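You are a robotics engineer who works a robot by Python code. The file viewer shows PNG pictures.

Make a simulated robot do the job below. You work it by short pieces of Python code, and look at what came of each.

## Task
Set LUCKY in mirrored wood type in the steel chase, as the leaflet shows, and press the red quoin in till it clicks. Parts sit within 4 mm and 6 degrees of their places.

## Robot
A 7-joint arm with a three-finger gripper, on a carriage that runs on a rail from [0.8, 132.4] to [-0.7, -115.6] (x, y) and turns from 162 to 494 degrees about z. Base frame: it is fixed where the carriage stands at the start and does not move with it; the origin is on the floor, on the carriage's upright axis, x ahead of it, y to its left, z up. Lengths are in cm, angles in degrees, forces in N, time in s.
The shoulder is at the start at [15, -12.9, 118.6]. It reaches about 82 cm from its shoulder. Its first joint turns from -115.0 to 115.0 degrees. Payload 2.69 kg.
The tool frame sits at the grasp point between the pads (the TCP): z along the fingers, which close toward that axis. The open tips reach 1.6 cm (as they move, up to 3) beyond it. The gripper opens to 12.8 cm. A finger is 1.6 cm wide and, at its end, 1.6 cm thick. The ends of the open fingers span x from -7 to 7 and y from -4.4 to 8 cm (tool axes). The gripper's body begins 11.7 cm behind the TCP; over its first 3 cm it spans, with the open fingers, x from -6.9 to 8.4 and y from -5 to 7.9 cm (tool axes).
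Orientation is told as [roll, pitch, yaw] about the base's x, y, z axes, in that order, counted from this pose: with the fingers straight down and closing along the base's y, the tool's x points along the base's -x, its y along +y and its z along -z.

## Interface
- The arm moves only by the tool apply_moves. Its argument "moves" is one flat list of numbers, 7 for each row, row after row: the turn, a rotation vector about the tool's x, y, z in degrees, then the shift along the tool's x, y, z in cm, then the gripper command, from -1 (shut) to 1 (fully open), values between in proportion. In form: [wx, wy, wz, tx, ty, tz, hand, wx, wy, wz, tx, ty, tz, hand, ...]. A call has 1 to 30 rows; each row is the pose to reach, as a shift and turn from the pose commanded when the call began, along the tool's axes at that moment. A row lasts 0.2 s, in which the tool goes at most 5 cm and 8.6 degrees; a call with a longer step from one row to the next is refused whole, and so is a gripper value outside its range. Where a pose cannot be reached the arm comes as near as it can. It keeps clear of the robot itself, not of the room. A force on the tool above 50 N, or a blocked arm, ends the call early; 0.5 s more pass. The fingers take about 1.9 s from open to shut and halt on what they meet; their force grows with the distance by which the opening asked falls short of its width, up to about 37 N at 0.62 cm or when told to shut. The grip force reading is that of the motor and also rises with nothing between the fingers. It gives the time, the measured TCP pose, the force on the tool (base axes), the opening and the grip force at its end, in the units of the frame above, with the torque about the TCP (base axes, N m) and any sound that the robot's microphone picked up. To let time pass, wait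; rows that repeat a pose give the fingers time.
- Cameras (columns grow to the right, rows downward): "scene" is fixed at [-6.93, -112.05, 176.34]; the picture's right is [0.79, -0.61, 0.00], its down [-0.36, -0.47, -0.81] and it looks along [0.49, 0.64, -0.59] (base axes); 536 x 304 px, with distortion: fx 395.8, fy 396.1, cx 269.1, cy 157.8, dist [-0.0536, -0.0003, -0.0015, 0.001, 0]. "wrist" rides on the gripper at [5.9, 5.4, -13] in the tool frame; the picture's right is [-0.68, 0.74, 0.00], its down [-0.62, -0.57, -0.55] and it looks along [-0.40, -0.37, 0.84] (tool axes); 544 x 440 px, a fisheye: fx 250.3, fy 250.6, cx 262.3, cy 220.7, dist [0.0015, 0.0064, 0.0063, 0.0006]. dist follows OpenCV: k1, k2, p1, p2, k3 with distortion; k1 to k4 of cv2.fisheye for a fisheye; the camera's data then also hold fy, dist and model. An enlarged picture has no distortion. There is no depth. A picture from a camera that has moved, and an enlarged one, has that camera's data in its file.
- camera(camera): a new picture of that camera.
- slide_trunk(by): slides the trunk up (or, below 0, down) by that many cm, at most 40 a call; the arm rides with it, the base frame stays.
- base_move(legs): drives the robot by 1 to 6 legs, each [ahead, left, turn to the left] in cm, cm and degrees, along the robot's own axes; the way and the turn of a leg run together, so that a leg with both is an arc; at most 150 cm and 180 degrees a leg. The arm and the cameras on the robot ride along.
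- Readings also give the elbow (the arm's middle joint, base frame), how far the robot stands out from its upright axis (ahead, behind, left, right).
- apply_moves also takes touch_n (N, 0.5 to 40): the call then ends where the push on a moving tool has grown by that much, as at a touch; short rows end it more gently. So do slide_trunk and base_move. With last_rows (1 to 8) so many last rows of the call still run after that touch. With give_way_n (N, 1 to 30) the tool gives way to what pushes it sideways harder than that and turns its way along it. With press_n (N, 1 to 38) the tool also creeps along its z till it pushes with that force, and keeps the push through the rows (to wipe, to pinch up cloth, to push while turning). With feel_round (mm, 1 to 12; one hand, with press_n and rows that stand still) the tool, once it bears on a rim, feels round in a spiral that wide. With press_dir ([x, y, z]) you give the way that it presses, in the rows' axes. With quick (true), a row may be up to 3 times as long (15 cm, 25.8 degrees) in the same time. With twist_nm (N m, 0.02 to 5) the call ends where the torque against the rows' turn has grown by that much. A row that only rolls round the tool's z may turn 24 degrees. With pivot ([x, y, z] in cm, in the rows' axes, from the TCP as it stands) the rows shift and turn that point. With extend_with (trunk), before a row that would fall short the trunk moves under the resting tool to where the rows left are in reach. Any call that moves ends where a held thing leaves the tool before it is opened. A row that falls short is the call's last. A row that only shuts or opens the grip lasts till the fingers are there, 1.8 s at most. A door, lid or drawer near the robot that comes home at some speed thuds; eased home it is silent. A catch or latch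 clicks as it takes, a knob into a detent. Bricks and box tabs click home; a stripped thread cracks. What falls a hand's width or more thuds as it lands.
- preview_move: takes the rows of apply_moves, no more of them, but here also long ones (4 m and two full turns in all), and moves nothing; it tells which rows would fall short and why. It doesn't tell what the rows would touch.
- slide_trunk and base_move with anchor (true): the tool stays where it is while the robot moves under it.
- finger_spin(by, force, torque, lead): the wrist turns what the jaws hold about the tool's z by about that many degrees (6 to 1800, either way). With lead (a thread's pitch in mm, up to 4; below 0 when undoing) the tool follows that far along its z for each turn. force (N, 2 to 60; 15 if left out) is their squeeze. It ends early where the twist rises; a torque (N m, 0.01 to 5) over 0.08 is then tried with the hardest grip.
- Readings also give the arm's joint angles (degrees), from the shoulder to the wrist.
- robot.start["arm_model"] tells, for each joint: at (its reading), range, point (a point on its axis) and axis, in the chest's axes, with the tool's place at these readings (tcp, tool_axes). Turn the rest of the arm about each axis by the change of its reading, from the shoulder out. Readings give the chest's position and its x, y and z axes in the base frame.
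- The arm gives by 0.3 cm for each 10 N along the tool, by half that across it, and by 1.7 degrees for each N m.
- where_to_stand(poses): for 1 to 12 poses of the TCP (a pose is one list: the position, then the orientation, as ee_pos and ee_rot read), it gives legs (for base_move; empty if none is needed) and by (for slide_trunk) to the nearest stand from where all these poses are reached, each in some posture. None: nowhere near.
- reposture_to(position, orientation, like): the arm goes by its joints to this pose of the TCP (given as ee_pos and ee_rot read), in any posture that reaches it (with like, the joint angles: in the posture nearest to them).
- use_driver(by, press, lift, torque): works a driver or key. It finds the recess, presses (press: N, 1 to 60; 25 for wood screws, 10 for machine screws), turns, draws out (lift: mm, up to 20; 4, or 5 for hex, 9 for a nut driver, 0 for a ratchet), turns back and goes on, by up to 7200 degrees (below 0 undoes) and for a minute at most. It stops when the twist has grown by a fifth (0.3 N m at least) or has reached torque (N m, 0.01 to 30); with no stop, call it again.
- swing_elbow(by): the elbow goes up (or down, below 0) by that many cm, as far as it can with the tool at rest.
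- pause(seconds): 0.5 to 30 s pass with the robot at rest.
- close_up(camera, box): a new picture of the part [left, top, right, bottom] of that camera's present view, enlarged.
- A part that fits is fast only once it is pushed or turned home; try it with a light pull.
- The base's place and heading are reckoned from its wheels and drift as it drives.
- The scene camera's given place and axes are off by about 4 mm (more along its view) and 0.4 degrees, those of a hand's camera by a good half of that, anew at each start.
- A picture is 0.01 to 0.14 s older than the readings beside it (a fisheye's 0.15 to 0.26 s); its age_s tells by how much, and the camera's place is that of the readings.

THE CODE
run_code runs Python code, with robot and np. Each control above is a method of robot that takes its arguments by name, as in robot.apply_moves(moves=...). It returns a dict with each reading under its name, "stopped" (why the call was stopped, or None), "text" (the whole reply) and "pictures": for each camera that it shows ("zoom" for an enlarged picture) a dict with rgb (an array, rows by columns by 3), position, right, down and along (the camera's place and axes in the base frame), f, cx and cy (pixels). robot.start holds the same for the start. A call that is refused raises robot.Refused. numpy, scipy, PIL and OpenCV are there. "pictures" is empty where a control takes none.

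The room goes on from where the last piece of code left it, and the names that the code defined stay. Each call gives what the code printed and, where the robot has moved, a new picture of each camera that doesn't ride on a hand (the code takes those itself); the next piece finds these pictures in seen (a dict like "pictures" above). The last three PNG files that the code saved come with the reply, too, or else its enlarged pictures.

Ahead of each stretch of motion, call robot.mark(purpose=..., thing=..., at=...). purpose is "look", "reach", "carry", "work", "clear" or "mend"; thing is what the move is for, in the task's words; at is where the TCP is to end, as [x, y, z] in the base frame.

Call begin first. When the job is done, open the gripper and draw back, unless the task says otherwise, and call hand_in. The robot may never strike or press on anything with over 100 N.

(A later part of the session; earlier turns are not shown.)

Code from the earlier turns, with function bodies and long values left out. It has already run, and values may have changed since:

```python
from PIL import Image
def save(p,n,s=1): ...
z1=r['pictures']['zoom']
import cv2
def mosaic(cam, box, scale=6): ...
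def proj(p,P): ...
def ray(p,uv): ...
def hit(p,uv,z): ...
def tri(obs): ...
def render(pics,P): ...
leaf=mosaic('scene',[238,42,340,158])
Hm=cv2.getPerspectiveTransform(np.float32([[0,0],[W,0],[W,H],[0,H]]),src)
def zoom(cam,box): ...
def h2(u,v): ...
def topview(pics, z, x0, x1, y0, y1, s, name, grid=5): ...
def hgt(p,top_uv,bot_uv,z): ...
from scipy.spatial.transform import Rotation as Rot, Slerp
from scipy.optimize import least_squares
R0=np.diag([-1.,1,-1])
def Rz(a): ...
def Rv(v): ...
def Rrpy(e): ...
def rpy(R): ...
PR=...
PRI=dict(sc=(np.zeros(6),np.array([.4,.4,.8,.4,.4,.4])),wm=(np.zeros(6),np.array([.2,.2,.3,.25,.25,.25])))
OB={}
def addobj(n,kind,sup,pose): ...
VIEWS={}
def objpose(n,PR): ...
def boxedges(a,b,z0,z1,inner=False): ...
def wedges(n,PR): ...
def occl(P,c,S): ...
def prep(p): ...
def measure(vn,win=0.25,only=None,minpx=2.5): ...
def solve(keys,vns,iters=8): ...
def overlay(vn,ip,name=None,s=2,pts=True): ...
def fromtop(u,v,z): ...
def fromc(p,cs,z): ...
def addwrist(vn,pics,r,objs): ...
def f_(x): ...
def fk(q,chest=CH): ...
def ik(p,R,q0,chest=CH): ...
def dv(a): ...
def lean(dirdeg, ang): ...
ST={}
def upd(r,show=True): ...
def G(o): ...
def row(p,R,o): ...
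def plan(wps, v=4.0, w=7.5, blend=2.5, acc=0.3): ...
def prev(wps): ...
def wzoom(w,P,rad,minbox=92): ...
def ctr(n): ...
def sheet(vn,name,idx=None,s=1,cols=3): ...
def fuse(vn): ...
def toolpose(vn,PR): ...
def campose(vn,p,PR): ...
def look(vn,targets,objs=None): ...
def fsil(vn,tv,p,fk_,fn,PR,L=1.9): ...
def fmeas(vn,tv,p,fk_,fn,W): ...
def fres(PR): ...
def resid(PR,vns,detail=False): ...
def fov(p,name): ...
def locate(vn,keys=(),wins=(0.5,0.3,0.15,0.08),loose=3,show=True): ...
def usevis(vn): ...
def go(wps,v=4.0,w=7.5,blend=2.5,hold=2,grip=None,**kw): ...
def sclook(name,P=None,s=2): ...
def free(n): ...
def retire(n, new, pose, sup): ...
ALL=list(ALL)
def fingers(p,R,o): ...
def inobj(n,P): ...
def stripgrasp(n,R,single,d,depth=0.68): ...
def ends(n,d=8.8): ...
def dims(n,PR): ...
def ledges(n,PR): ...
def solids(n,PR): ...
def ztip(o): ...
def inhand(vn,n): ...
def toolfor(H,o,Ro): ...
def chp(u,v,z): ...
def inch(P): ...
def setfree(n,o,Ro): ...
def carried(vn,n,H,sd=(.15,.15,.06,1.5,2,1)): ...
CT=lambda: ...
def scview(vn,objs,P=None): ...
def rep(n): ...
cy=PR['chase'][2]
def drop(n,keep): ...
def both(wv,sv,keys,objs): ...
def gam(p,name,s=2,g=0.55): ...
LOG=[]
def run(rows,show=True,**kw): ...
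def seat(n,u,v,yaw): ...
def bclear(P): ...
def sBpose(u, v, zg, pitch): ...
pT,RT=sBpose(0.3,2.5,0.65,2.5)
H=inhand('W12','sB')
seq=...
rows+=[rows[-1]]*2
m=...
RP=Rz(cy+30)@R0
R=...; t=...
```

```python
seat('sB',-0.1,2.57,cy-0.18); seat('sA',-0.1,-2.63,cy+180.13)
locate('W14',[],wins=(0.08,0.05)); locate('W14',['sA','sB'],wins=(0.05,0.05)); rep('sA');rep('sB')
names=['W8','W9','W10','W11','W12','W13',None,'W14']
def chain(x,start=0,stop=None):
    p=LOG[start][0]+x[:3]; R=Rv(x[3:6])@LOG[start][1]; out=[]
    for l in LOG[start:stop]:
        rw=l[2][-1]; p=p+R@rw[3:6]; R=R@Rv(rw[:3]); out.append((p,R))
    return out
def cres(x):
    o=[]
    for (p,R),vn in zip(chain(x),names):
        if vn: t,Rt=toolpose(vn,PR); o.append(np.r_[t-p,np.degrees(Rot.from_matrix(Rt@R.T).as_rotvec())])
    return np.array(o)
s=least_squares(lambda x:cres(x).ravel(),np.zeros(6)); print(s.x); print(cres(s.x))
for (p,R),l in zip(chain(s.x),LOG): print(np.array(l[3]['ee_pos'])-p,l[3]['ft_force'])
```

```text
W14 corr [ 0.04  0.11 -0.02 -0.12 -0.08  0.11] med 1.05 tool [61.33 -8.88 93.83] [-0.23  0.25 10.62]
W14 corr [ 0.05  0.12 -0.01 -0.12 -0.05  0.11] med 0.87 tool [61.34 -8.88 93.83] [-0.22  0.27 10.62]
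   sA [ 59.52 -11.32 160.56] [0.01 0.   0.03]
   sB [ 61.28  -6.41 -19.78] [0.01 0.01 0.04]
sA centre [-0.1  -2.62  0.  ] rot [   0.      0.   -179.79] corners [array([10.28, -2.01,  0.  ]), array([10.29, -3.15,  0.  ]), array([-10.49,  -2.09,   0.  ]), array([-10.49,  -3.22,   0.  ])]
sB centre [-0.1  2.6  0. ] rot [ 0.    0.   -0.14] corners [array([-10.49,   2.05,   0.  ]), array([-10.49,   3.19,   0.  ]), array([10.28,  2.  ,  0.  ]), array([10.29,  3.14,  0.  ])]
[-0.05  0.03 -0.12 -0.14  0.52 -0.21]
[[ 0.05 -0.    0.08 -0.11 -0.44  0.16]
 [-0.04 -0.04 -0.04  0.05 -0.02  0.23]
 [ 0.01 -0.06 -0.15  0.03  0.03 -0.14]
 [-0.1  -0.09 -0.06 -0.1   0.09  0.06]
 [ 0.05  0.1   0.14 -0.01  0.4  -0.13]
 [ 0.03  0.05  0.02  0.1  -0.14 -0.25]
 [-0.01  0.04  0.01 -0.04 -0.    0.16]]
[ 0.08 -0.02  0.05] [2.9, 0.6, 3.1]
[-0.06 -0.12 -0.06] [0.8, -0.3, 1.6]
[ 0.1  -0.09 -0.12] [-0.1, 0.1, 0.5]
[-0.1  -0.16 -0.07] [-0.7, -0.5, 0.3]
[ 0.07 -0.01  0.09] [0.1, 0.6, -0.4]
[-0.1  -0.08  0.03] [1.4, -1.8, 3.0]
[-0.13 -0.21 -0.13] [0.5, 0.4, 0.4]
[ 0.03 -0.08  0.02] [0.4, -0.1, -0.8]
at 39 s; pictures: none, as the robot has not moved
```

```python
CMD=list(chain(s.x)[-1])
def run(rows,show=True,**kw):
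    p0,R0_=ST['p'].copy(),ST['R'].copy()
    r=robot.apply_moves(moves=[float(x) for x in np.ravel(rows)],**kw); ST['o']=(rows[-1][6]+1)*6.4; LOG.append((p0,R0_,np.array(rows),{k:v for k,v in r.items() if k!='pictures'})); upd(r,show)
    if r['stopped'] or 'press_n' in kw: CMD[:]=[ST['p'].copy(),ST['R'].copy()]
    else:
        rw=np.array(rows[-1]); CMD[:]=[CMD[0]+CMD[1]@rw[3:6],CMD[1]@Rv(rw[:3])]
        if np.linalg.norm(CMD[0]-ST['p'])>0.45: print('CMD differs from reading',CMD[0]-ST['p'])
        ST['p'],ST['R']=CMD[0].copy(),CMD[1].copy()
    return r
def usecmd(): ST['p'],ST['R']=CMD[0].copy(),CMD[1].copy()
def bias(vn):
    t,R=toolpose(vn,PR); print('seen-cmd',t-CMD[0],np.degrees(Rot.from_matrix(R@CMD[1].T).as_rotvec()))
usevis('W14')
go([(chp(0.75,0,4.2),RP,0.7),(chp(0.75,0,3.25),RP,0.7)],v=1,blend=0.2,grip=1.62,hold=2)
look('W15',CT()+[(ctr('K'),3.5),(ctr('Q'),3.5)]); drop('sB',['W15']); drop('sA',['W15'])
seat('sB',-0.1,2.68,cy); seat('sA',-0.1,-2.68,cy+180)
locate('W15',[],wins=(0.25,0.12,0.06)); locate('W15',['sA','sB'],wins=(0.06,0.05)); rep('sA'); rep('sB'); bias('W15')
t,R=toolpose('W15',PR); print({k:inch(v) for k,v in fingers(t,R,ST['r']['opening']).items()})
sheet('W15','o1.png',range(6)); sclook('zf.png',chp(0,0,1));
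```

```text
{'time_s': 40.5, 'ee_pos': [61.25, -9.15, 92.17], 'ee_rot': [0.2, 0.1, 10.2], 'ft_force': [-0.3, -0.4, -0.7], 'moment': [0.0, -0.01, 0.01], 'opening': 1.62, 'gripper_force': 0.0, 'joint angles': [-13.7, -9.1, 53.2, 84.4, -12.7, 49.5, -1.0], 'stopped': None}
    ['mean force: [-0.37, -0.17, 0.25]', "joints allow a turn about the tool's z of: [180.0, -170.0]", 'chest position: [-0.24, -29.39, 120.6]']
W15 corr [-0.01 -0.01  0.04 -0.21 -0.05 -0.06] med 1.16 tool [61.16 -9.12 92.19] [-0.05  0.1  10.16]
W15 corr [-0.   -0.03  0.05 -0.13  0.03 -0.06] med 0.82 tool [61.17 -9.14 92.21] [ 0.03  0.16 10.16]
   sA [ 59.52 -11.41 160.2 ] [0.01 0.   0.03]
   sB [ 61.32  -6.31 -19.37] [0.01 0.01 0.04]
sA centre [-0.08 -2.7   0.  ] rot [  0.     0.   179.85] corners [array([10.31, -2.16,  0.  ]), array([10.31, -3.3 ,  0.  ]), array([-10.46,  -2.11,   0.  ]), array([-10.47,  -3.24,   0.  ])]
sB centre [-0.09  2.71  0.  ] rot [0.   0.   0.28] corners [array([-10.48,   2.09,   0.  ]), array([-10.48,   3.22,   0.  ]), array([10.3 ,  2.19,  0.  ]), array([10.29,  3.33,  0.  ])]
seen-cmd [-0.04  0.05 -0.05] [-0.04  0.16 -0.03]
{'A': array([-0.09,  1.38,  0.49]), 'B': array([-0.1, -1.4,  0.5]), 'C': array([ 2.32, -0.02,  0.49])}
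at 41 s; pictures: scene, o1.png, zf.png
```

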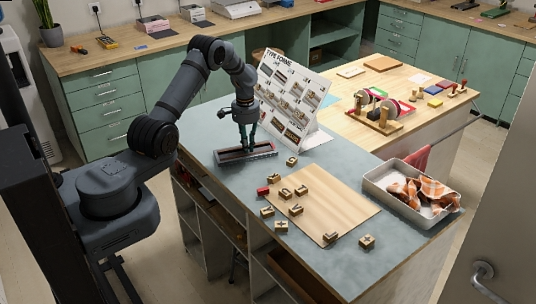

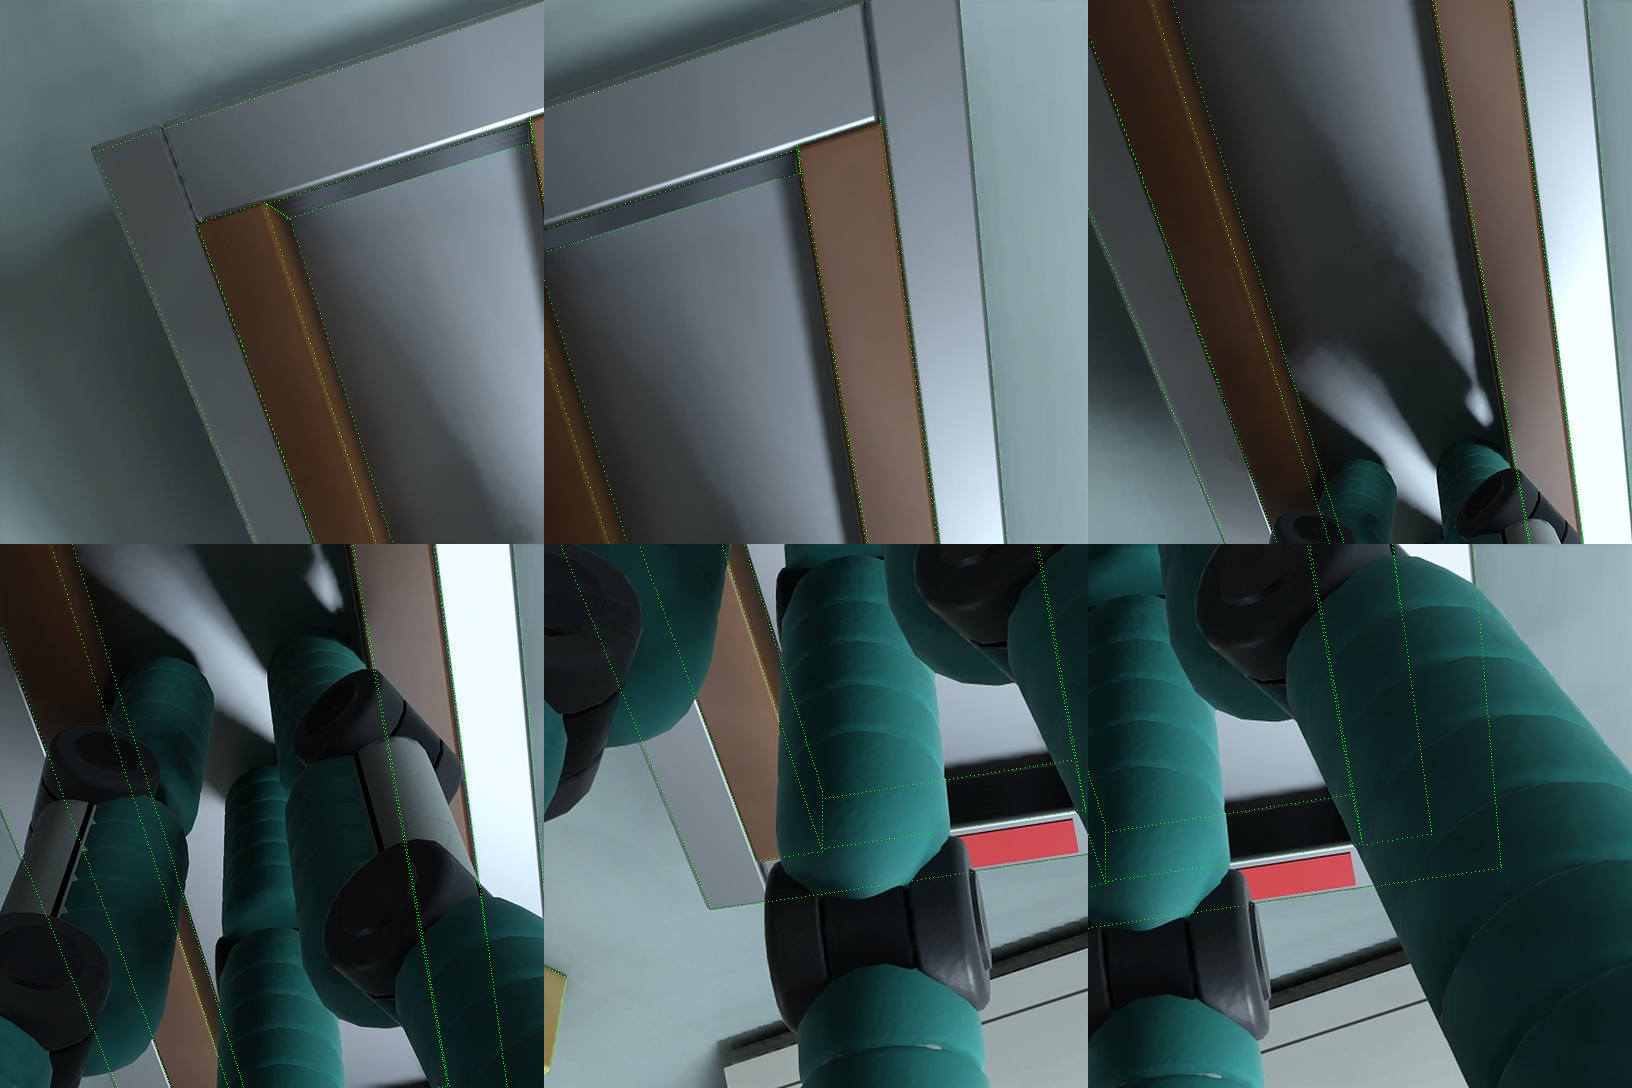

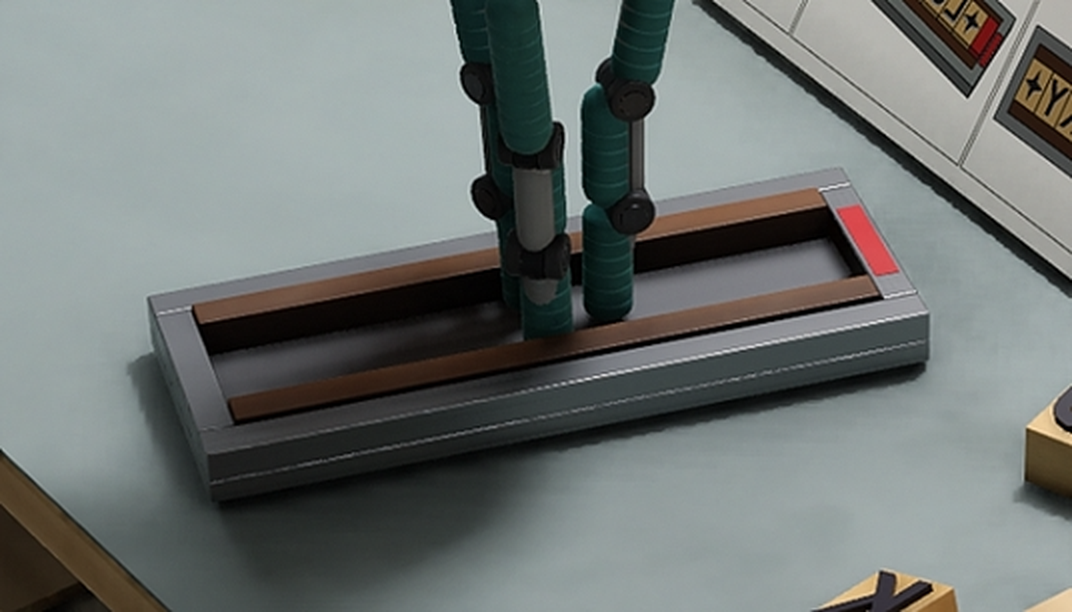

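```python
usecmd(); run([row(ST['p'],ST['R'],1.93)]*2)
look('W16',CT()+[(ctr('K'),3.5),(ctr('Q'),3.5)]); drop('sB',['W16']); drop('sA',['W16'])
seat('sB',-0.1,2.74,cy); seat('sA',-0.1,-2.74,cy+180)
locate('W16',[],wins=(0.25,0.12,0.06)); locate('W16',['sA','sB'],wins=(0.06,0.05)); rep('sA'); rep('sB'); bias('W16')
overlay('W16',0,'o1.png'); overlay('W16',1,'o2.png'); sclook('zf.png',chp(0,0,1));
```

```text
{'time_s': 41.1, 'ee_pos': [61.25, -9.15, 92.19], 'ee_rot': [0.3, 0.1, 10.2], 'ft_force': [-0.7, -0.2, 0.7], 'moment': [0.01, -0.01, -0.01], 'opening': 1.93, 'gripper_force': 0.1, 'joint angles': [-13.7, -9.1, 53.1, 84.4, -12.7, 49.5, -1.0], 'stopped': None}
    ['mean force: [-0.35, -0.28, 0.28]', "joints allow a turn about the tool's z of: [180.0, -170.0]", 'chest position: [-0.23, -29.38, 120.6]']
W16 corr [ 0.03 -0.04  0.09 -0.08  0.05 -0.09] med 0.93 tool [61.19 -9.14 92.27] [ 0.14  0.17 10.14]
W16 corr [ 0.01 -0.04  0.07 -0.13  0.03 -0.07] med 0.76 tool [61.18 -9.15 92.24] [ 0.09  0.16 10.16]
   sA [ 59.47 -11.43 160.42] [0.01 0.01 0.03]
   sB [ 61.33  -6.29 -19.41] [0.01 0.01 0.04]
sA centre [-0.12 -2.74  0.  ] rot [   0.      0.   -179.94] corners [array([10.27, -2.16,  0.  ]), array([10.27, -3.29,  0.  ]), array([-10.51,  -2.18,   0.  ]), array([-10.51,  -3.31,   0.  ])]
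sB centre [-0.09  2.72  0.  ] rot [0.   0.   0.24] corners [array([-10.47,   2.11,   0.  ]), array([-10.48,   3.25,   0.  ]), array([10.3,  2.2,  0. ]), array([10.3 ,  3.33,  0.  ])]
seen-cmd [-0.03  0.04 -0.01] [ 0.02  0.17 -0.03]
at 41 s; pictures: scene, o1.png, o2.png, zf.png
```

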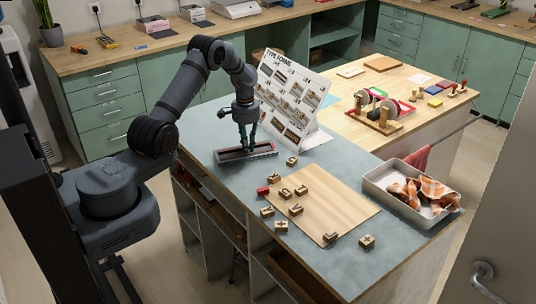

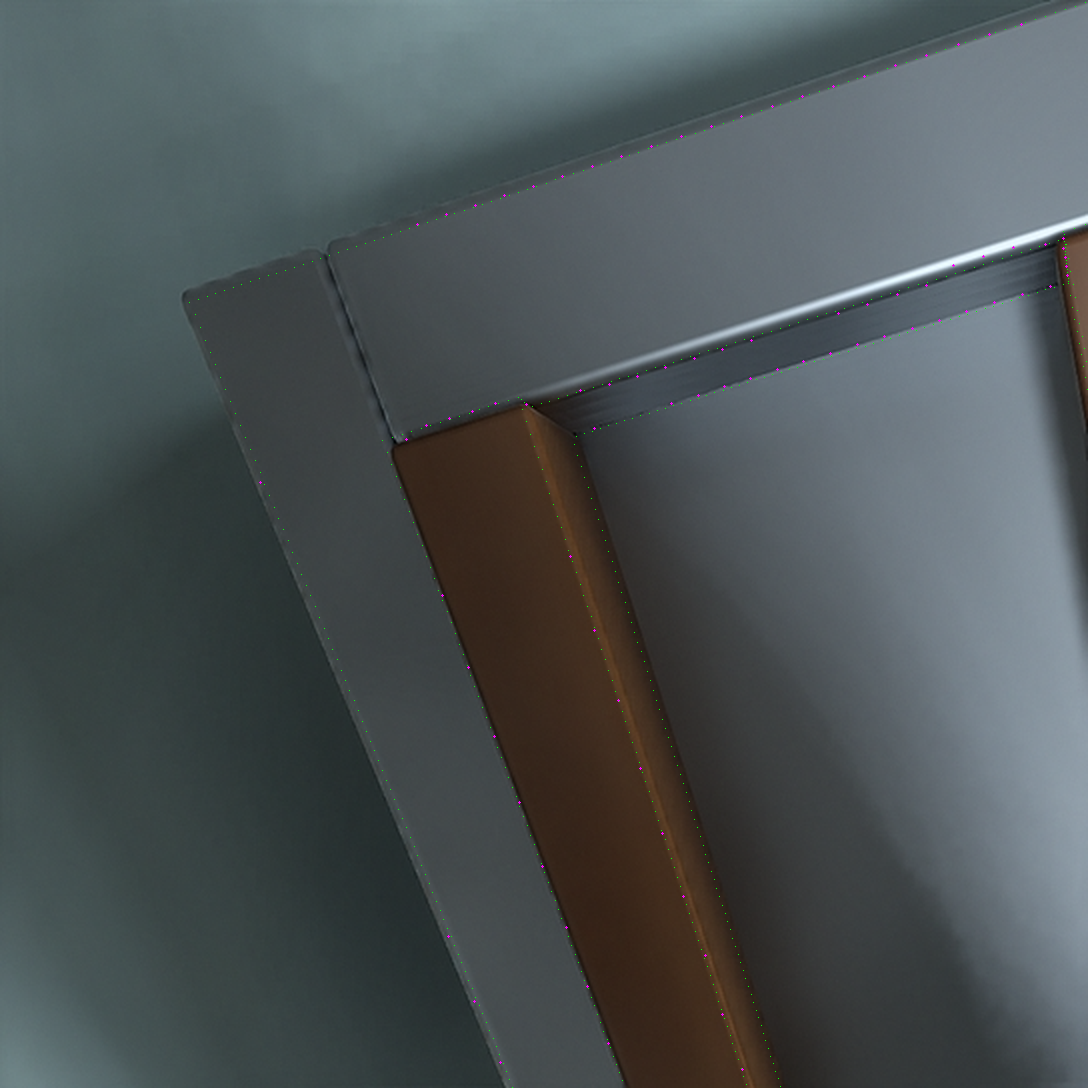

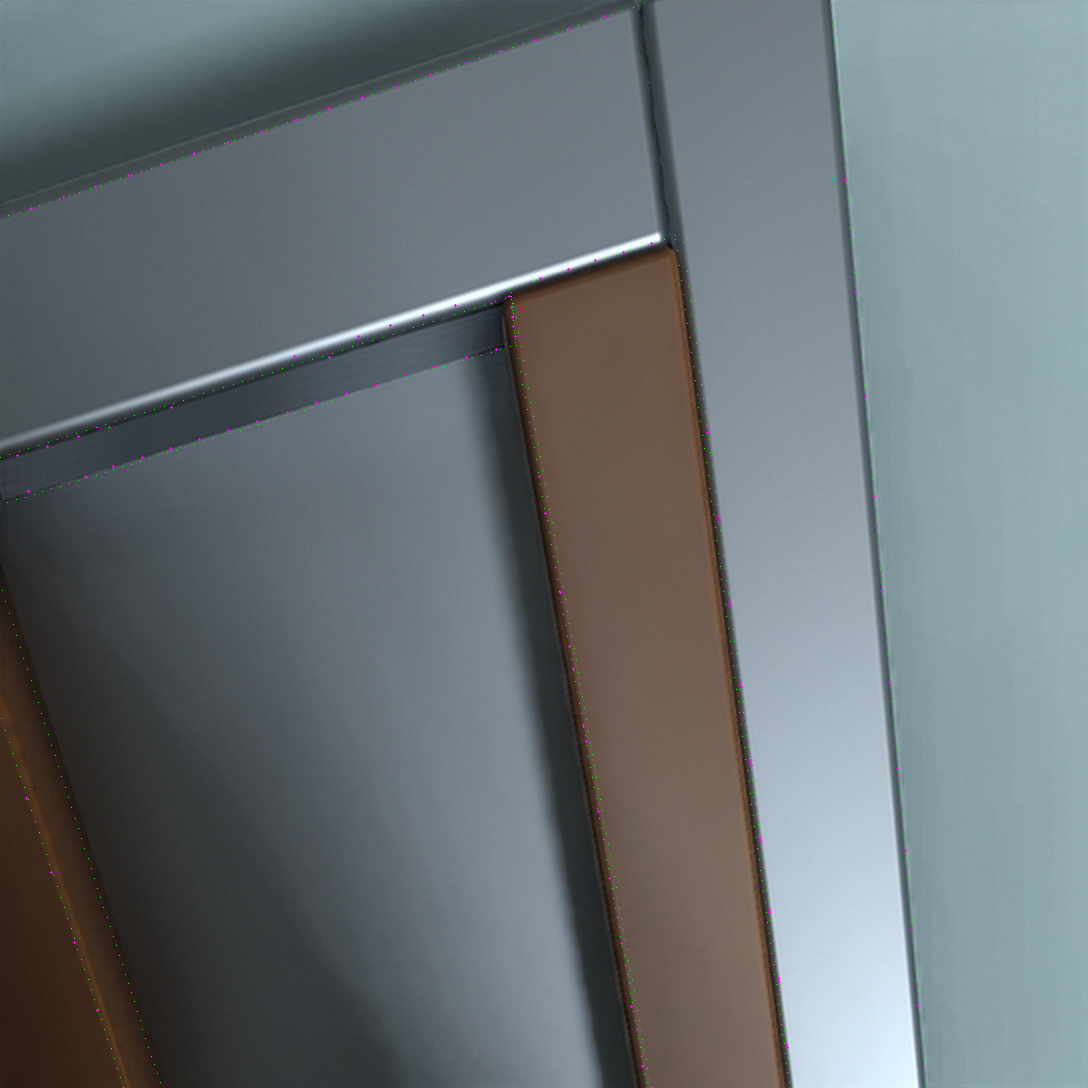

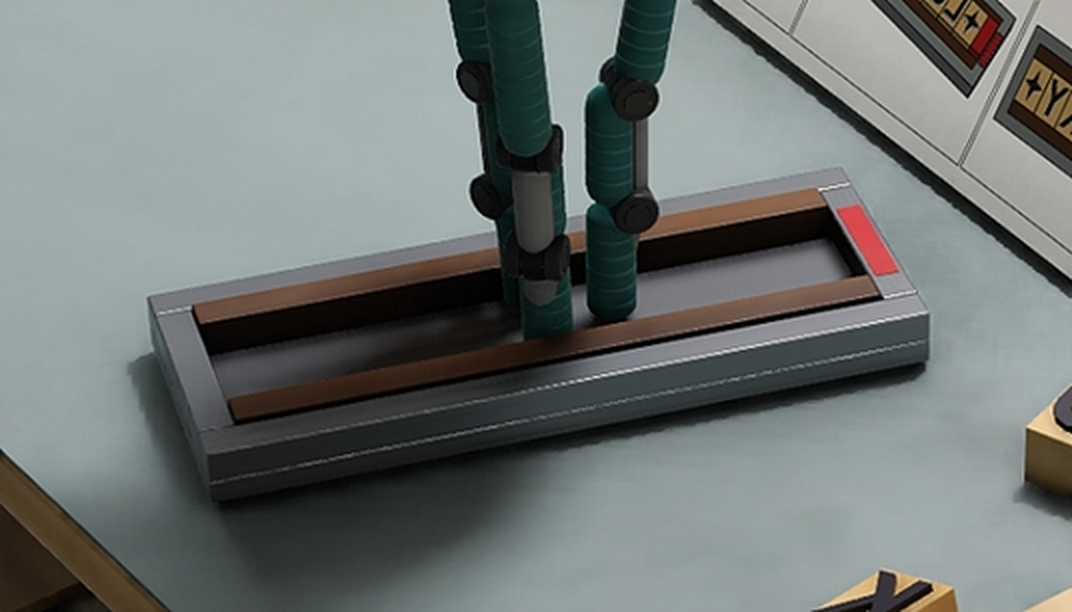

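```python
seat('sB',-0.09,2.70,cy+0.08); seat('sA',-0.1,-2.73,cy+180.03)
RTB=Rz(30)@R0   # tool axes in a block's frame (block x = reading right)
def blockgrasp(n,tip=1.5,extra=np.eye(3)):
    o,Ro=objpose(n,PR); R=extra@Ro@RTB
    return o+Ro@[0,0,tip]-R@(1.615*dv(30)+[0,0,ztip(4.87)]),R
def clearance(p,R,o,skip=()):
    out={}
    for k,P in fingers(p,R,o).items():
        best=[]
        for n in ALL:
            if n in skip or n=='board': continue
            d=dims(n,PR)[:2]/2+(PR['chd'][2] if n=='chase' else 0); x=np.abs(inobj(n,P)[:2])-d
            best.append((round(float(np.linalg.norm(np.maximum(x,0))-0.8),2),n))
        out[k]=sorted(best)[:2]
    return out
def near(n,k=6):
    c=ctr(n); L=sorted([m for m in ALL if OB[m][0] in('blk','quo') and m!=n and OB[m][1]!='chase'],key=lambda m:np.linalg.norm(ctr(m)-c))[:k]
    return [(c,3.6)]+[(ctr(m),3.6) for m in L]
VN=[20]
def nv(): VN[0]+=1; return 'W%d'%VN[0]
def hoverlook(n,extra=()):
    vn=nv(); look(vn,near(n)+list(extra)); old=PR[n].copy()
    if OB[n][1]=='free': PRI[n]=(PR[n].copy(),np.array([.3,.3,.05,2,1,1]))
    locate(vn,[n],wins=(0.4,0.25,0.12,0.07)); bias(vn); print('moved by',PR[n]-old); sheet(vn,'o1.png',range(min(6,len(VIEWS[vn]['pics'])))); return vn
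g,Rg=blockgrasp('s1'); print(g,rpy(Rg),clearance(g,Rg,6.2))
usecmd()
robot.mark(purpose='reach',thing='first star type',at=[float(x) for x in g])
ST['o']=1.3
wp=[(ST['p']+[0,0,6.0],ST['R'],1.3),(g+[0,0,5.5],Rg,6.2),(g+[0,0,2.3],Rg,6.2)]
rows=[row(ST['p'],ST['R'],1.3)]+plan(wp); rows+=[rows[-1]]*3
print(robot.preview_move(moves=[float(x) for x in np.ravel(rows)])['text']); print(np.array(rows)[:5])
run(rows); vn=hoverlook('s1')
```

```text
[ 47.78 -45.84  92.53] [ 0.    0.   82.03] {'A': [(0.59, 's1'), (4.08, 'Y')], 'B': [(0.59, 's1'), (3.85, 'V')], 'C': [(1.05, 'Y'), (1.73, 'V')]}
every row is in reach
[[  0.     0.     0.     0.     0.     0.    -0.8 ]
 [ -0.     0.    -0.    -0.     0.    -1.2   -0.8 ]
 [  0.     0.    -0.     0.     0.    -3.59  -0.8 ]
 [  0.     0.    -3.96   1.09  -1.85  -5.97  -0.75]
 [  0.01   0.01 -11.31   3.1   -5.3   -5.97  -0.68]]
{'time_s': 45.1, 'ee_pos': [47.73, -45.83, 94.62], 'ee_rot': [-0.3, -0.1, 81.8], 'ft_force': [-0.5, 0.8, 0.0], 'moment': [-0.01, -0.04, 0.01], 'opening': 5.96, 'gripper_force': 0.2, 'joint angles': [32.0, -16.7, 31.8, 127.6, -5.6, 23.7, -103.9], 'stopped': None}
    ['mean force: [0.1, -0.39, -0.28]', "joints allow a turn about the tool's z of: [300.0, -70.0]", 'chest position: [-0.21, -29.38, 120.6]']
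W21 corr [-0.01  0.    0.06  0.11 -0.08  0.04] med 0.69 tool [ 47.64 -45.74  94.63] [-0.33 -0.18 81.84]
   s1 [ 46.77 -47.11  52.03] [0.01 0.01 0.15]
seen-cmd [-0.14  0.1  -0.19] [ 0.13 -0.35 -0.19]
moved by [-0.01  0.01  0.  ]
at 45 s; pictures: scene, o1.png
```

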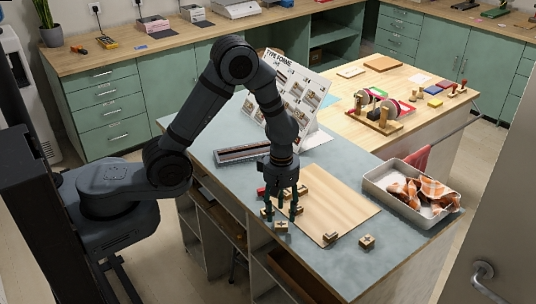

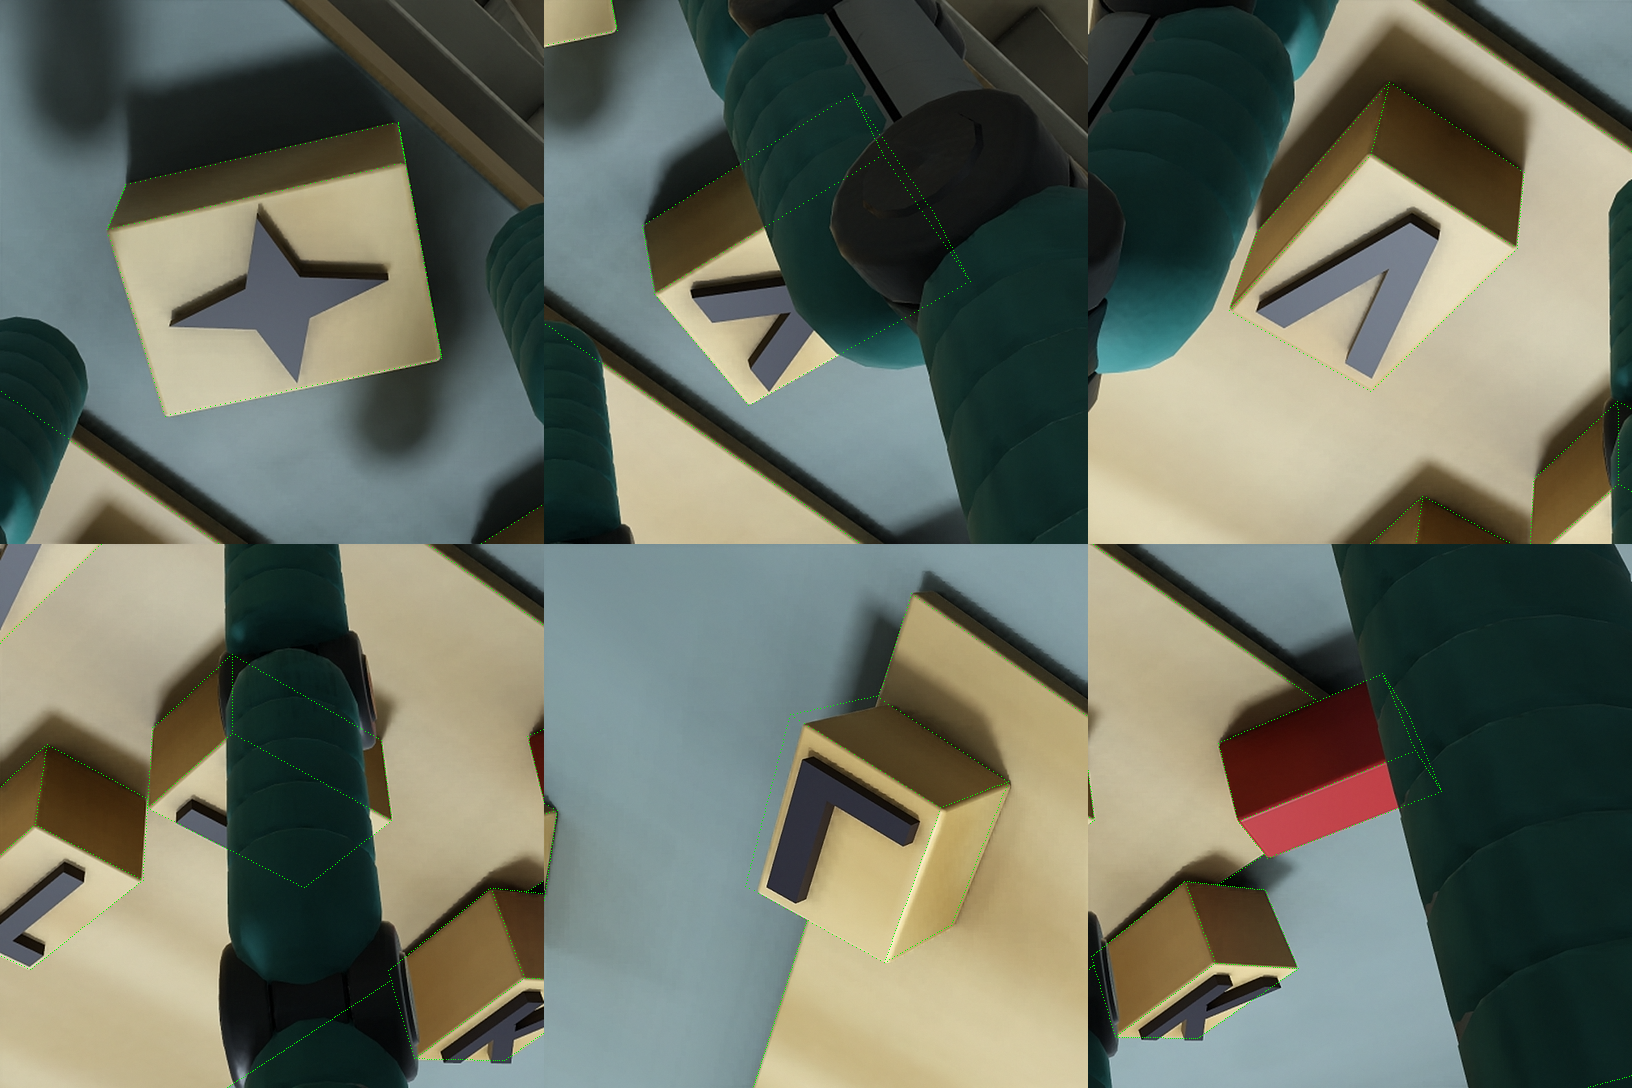

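```python
PR['w_L'][0]=2.2; PR['L'][1]+=0.15
VL=['S0','W1','W2b','W3','W4',vn]
for w_ in (0.15,0.08):
    for v_ in VL: measure(v_,w_,only=['L'])
    sd,m=solve(['L','w_L'],VL)
print(PR['L'],PR['w_L'])
def pick(n,vn,tip=1.5,extra=np.eye(3),o_ask=4.45,o_pre=6.2):
    g,Rg=blockgrasp(n,tip,extra); usevis(vn); ST['p']=(2*ST['p']+CMD[0])/3
    go([(g,Rg,o_pre)],v=2,grip=o_ask,hold=1)
    old=objpose(n,PR); v2=nv(); look(v2,near(n,4)); drop(n,[v2])
    free(n); PRI[n]=(PR[n].copy(),np.array([.3,.3,.03,3,2,2]))
    locate(v2,[n],wins=(0.3,0.2,0.12,0.07)); bias(v2)
    t,R=toolpose(v2,PR); print('shift',objpose(n,PR)[0]-old[0],{k:inobj(n,v) for k,v in fingers(t,R,ST['r']['opening']).items()})
    overlay(v2,0,'o1.png'); sclook('zf.png'); return inhand(v2,n)
H=pick('s1',vn)
```

```text
[ 55.26 -59.49 -90.18] [2.32]
{'time_s': 47.2, 'ee_pos': [47.84, -45.87, 92.5], 'ee_rot': [0.3, 0.0, 82.2], 'ft_force': [0.5, 0.0, -0.4], 'moment': [-0.01, 0.0, -0.03], 'opening': 4.81, 'gripper_force': 13.3, 'joint angles': [31.9, -16.5, 36.2, 126.7, -5.2, 20.2, -103.0], 'stopped': None}
    ['mean force: [-0.07, 0.12, 0.07]', "joints allow a turn about the tool's z of: [300.0, -70.0]", 'chest position: [-0.23, -29.38, 120.6]']
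W22 corr [ 0.05 -0.01  0.02  0.06 -0.13 -0.07] med 0.6 tool [ 47.79 -45.88  92.5 ] [ 0.16 -0.06 82.16]
   s1 [ 46.81 -47.11  88.12  52.04   0.14  -0.03] [0.01 0.01 0.02 0.21 0.44 0.3 ]
seen-cmd [-0.06  0.02 -0.16] [ 0.21 -0.2  -0.06]
shift [0.04 0.   0.04] {'A': array([-0.05,  2.77,  1.43]), 'B': array([-0.03, -2.78,  1.43]), 'C': array([4.77, 0.  , 1.43])}
at 47 s; pictures: scene, o1.png, zf.png
```

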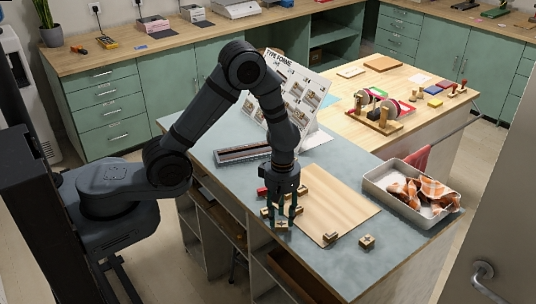

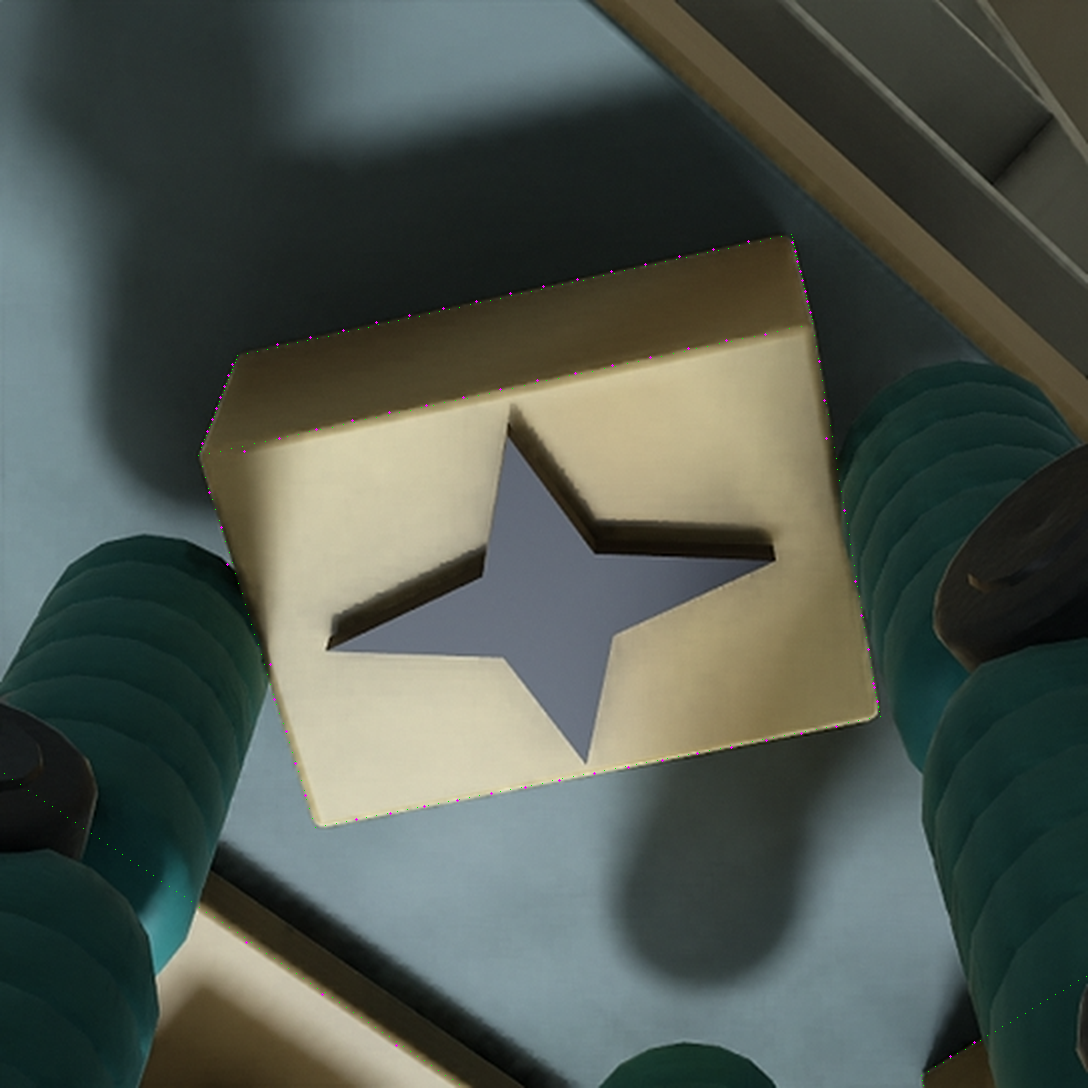

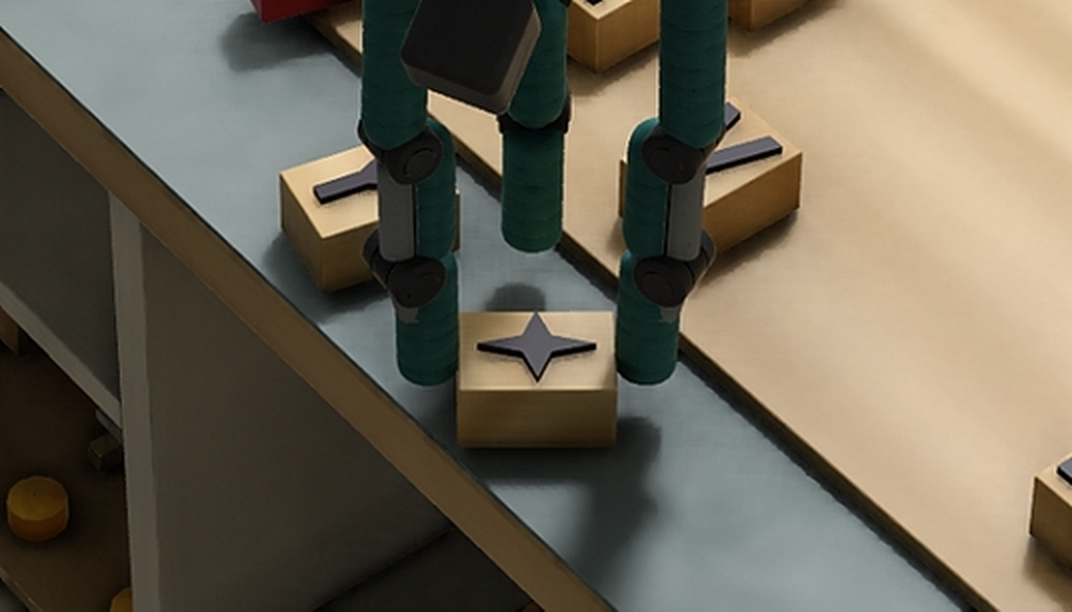

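```python
gx,gy=np.meshgrid(np.linspace(970,1280,1550),np.linspace(765,905,700))
uv=cv2.perspectiveTransform(np.stack([gx,gy],-1).astype('f4').reshape(1,-1,2),Hm).reshape(700,1550,2)
D=((uv[...,0]-z1['cx'])/z1['f'])[...,None]*z1['right']+((uv[...,1]-z1['cy'])/z1['f'])[...,None]*z1['down']+z1['along']
Image.fromarray(render(leaf,z1['position']+100*D)).save('leaf2.png')
ORD=['s1','Y','K','C','U','L','s2','Q']; Wd=np.array([dims(n,PR)[0] for n in ORD]); gap=(20.75-Wd.sum())/7
SLOT=dict(zip(ORD,-10.375+np.cumsum(Wd+gap)-gap-Wd/2)); print(gap,SLOT)
def carry(n,H,u,v=-0.02,zh=2.1,o=4.45,thing='',mid=None,lift=4.5):
    usecmd(); pT,RT=toolfor(H,chp(u,v,zh),Rz(cy)); print('hover',pT,rpy(RT))
    robot.mark(purpose='carry',thing=thing,at=[float(x) for x in pT-[0,0,zh]])
    zc_=max(ST['p'][2]+lift,pT[2]+1.8)
    wp=[(np.r_[ST['p'][:2],zc_],ST['R'],o)]+(mid or [])+[(np.r_[pT[:2],zc_],RT,o),(pT,RT,o)]
    rows=plan(wp,blend=1.6); rows+=[rows[-1]]*3
    tx=robot.preview_move(moves=[float(x) for x in np.ravel(rows)])['text']; assert 'every row' in tx,tx
    run(rows); return chaselook(n,H,u)
def chaselook(n,H,u,sd=(.1,.1,.04,1.5,1,3)):
    vn=nv(); look(vn,[(chp(u,0,1.8),3.6),(chp(max(u-4,-10.5),-2.5,1.2),3.2),(chp(max(u-4,-10.5),2.5,1.2),3.2),(chp(min(u+5,10),0,1),4.5),(chp(10,0,1),4.5),(chp(-9.5,0,1),4.5),(ctr('T'),4),(np.array([52,-30,89.]),4)])
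    drop(n,[vn]); carried(vn,n,H,sd); locate(vn,[n],wins=(0.35,0.2,0.1,0.06)); bias(vn); rep(n)
    t,R=toolpose(vn,PR); print({k:inch(v) for k,v in fingers(t,R,ST['r']['opening']).items()})
    overlay(vn,0,'o1.png'); scview('Sx',['chase','sA','sB']+ORD[:ORD.index(n)+1]); overlay('Sx',0,'zf.png'); return vn
vn=carry('s1',H,SLOT['s1']+0.15,thing='first star type')
```

```text
0.09699543607278827 {'s1': np.float64(-9.010189347996747), 'Y': np.float64(-6.1733704504152715), 'K': np.float64(-3.282406227892637), 'C': np.float64(-0.4927964501860622), 'U': np.float64(2.2059625044888707), 'L': np.float64(4.7926070476936395), 's2': np.float64(7.426284540850874), 'Q': np.float64(9.636709040394447)}
hover [53.62 -6.46 95.49] [ 0.05  0.04 10.48]
{'time_s': 50.8, 'ee_pos': [53.72, -6.52, 95.3], 'ee_rot': [0.1, -0.1, 10.4], 'ft_force': [0.7, -1.0, -0.7], 'moment': [0.02, 0.01, -0.01], 'opening': 4.81, 'gripper_force': 13.7, 'joint angles': [-17.8, -11.5, 39.9, 104.6, -10.4, 41.1, 7.6], 'stopped': None}
    ['mean force: [0.01, 0.23, -0.56]', "joints allow a turn about the tool's z of: [180.0, -180.0]", 'chest position: [-0.21, -29.39, 120.6]']
W23 corr [ 0.    0.09  0.22 -0.05  0.13 -0.1 ] med 0.66 tool [53.64 -6.42 95.52] [ 0.07  0.07 10.34]
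   s1 [ 52.17  -5.89  91.13 -19.8   -0.12  -0.38] [0.01 0.01 0.02 0.12 0.25 0.16]
seen-cmd [0.02 0.04 0.03] [ 0.02  0.03 -0.13]
s1 centre [-8.85  0.02  2.12] rot [-0.12 -0.38 -0.15] corners [array([-10.22,  -1.96,   2.11]), array([-10.21,   2.01,   2.11]), array([-7.49, -1.96,  2.13]), array([-7.48,  2.01,  2.12])]
{'A': array([-8.89,  2.79,  3.57]), 'B': array([-8.89, -2.76,  3.57]), 'C': array([-4.09,  0.02,  3.56])}
at 51 s; pictures: scene, leaf2.png, o1.png, zf.png
```

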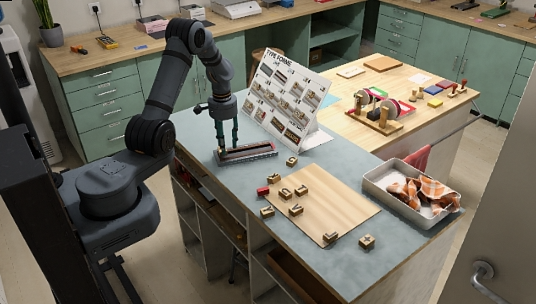

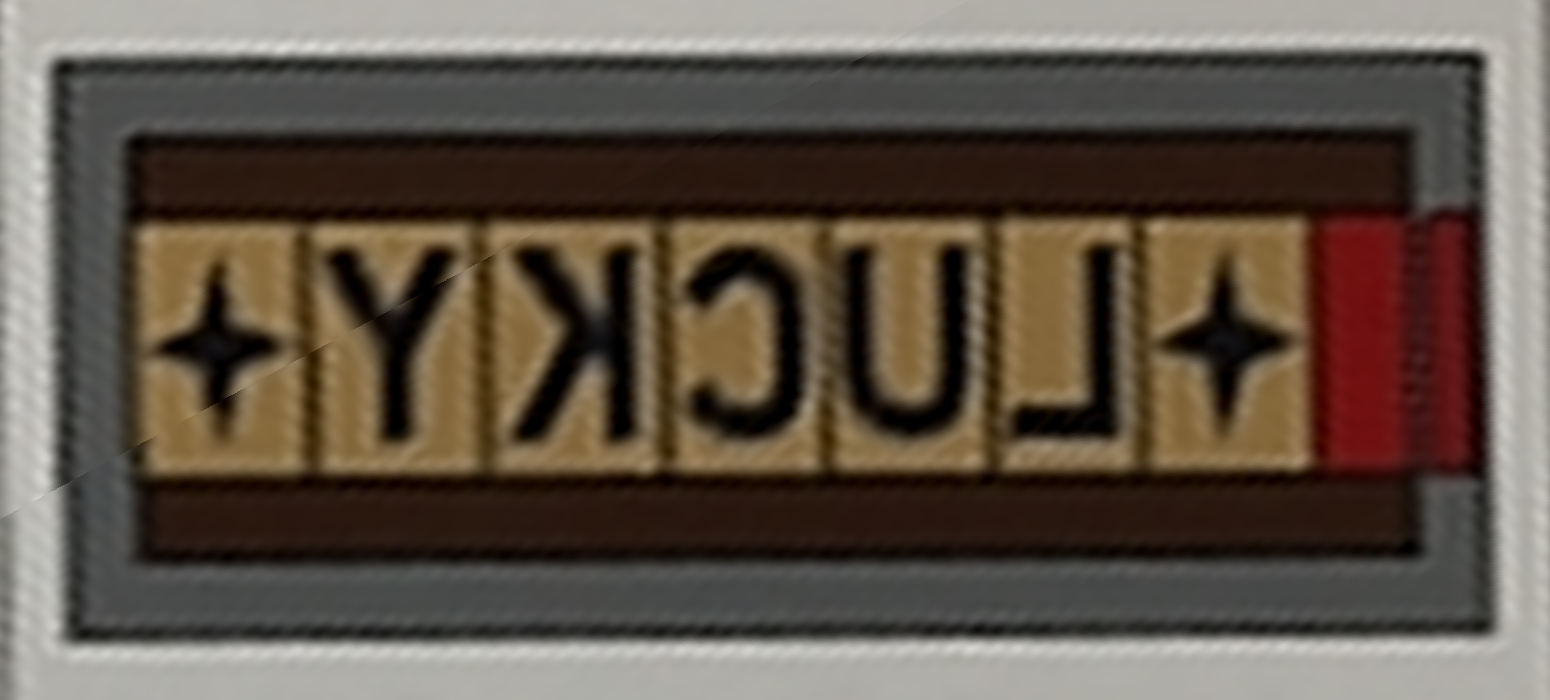

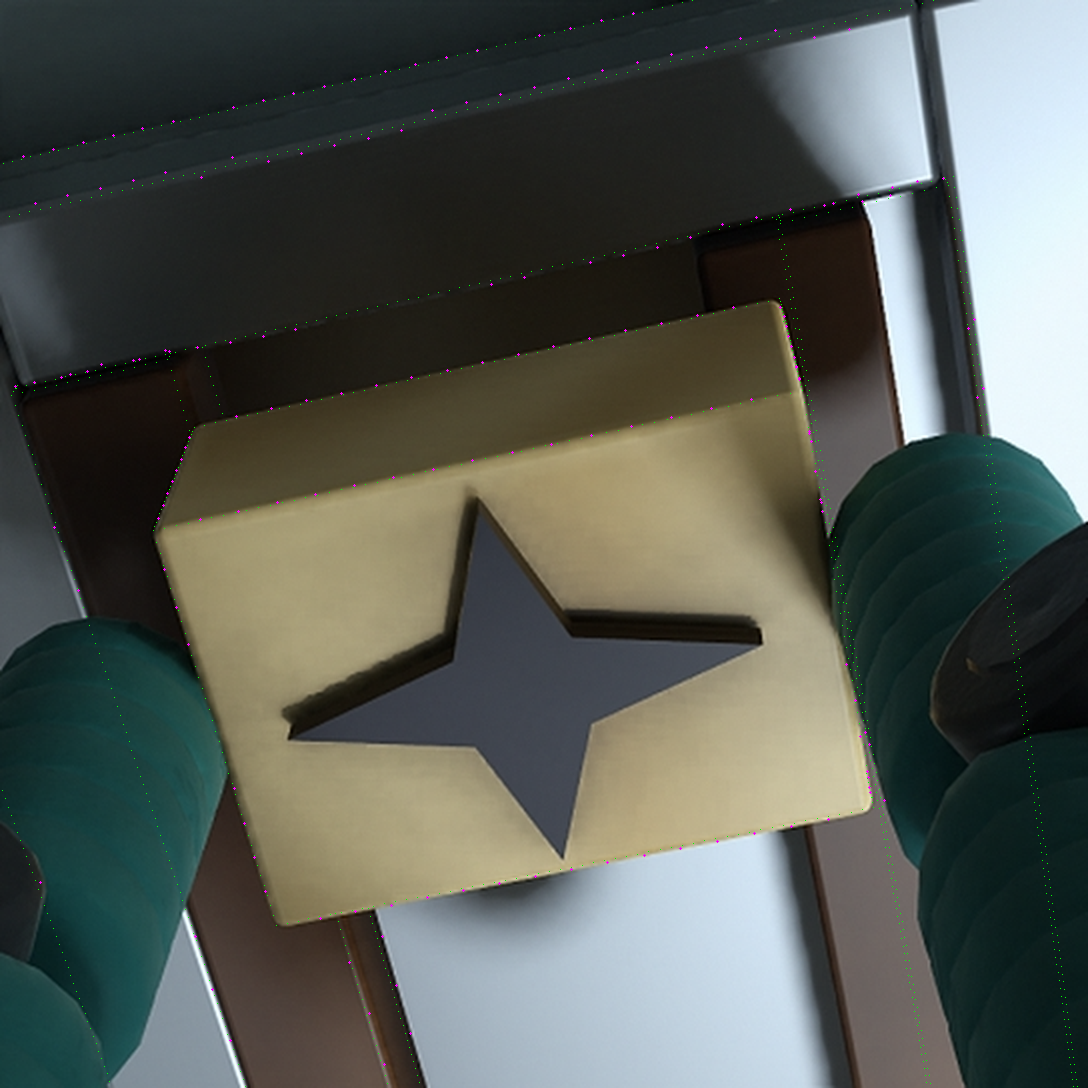

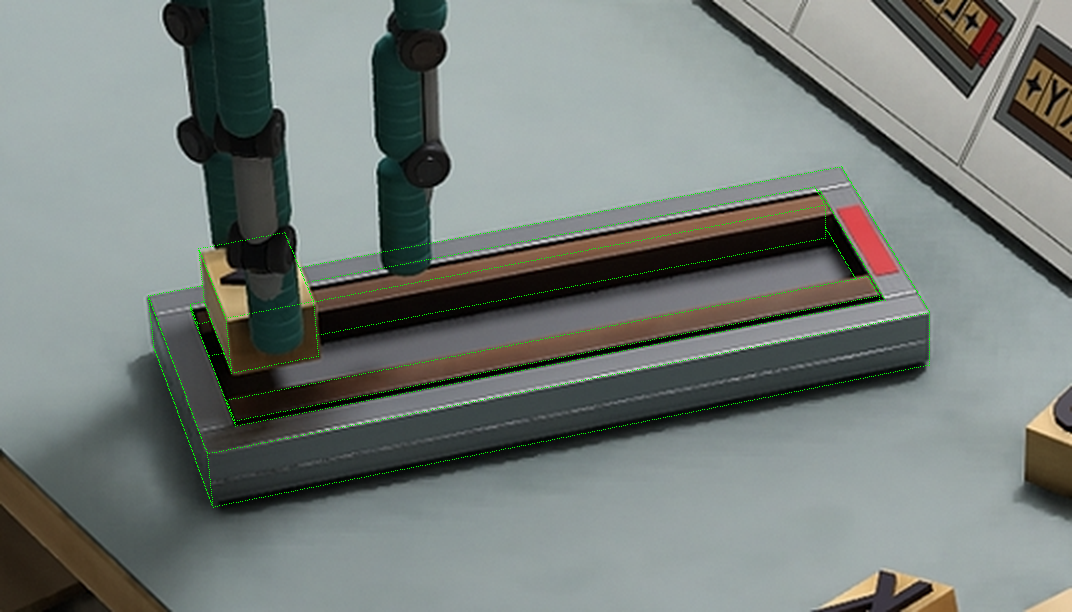

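```python
drop('sB',[vn,'Sx']); drop('sA',[vn,'Sx'])
seat('sB',0.0,2.2,cy+0.2); OB['sB']=('stp2','chase'); PR['stp2']=PR['stp'].copy()
for w_ in (0.2,0.12,0.07):
    measure('Sx',w_); measure(vn,w_*.7); sd,m=solve(['sB','sA'],[vn,'Sx'])
for w_ in (0.15,0.07):
    measure('Sx',w_); measure(vn,w_*.7); sd,m=solve(['sB','sA','stp2'],[vn,'Sx'])
print(PR['stp2'],m); rep('sA'); rep('sB')
overlay('Sx',0,'zf.png'); sheet(vn,'o1.png',range(6)); save(ST['w'],'w.png',2)
```

```text
[20.8   1.14  1.29] 0.5641388702366061
sA centre [-0.15 -2.7   0.  ] rot [   0.      0.   -179.84] corners [array([10.23, -2.11,  0.  ]), array([10.24, -3.24,  0.  ]), array([-10.54,  -2.17,   0.  ]), array([-10.54,  -3.3 ,   0.  ])]
sB centre [0.02 2.14 0.  ] rot [0.   0.   0.01] corners [array([-10.38,   1.57,   0.  ]), array([-10.38,   2.71,   0.  ]), array([10.42,  1.57,  0.  ]), array([10.42,  2.71,  0.  ])]
at 51 s; pictures: zf.png, o1.png, w.png
```

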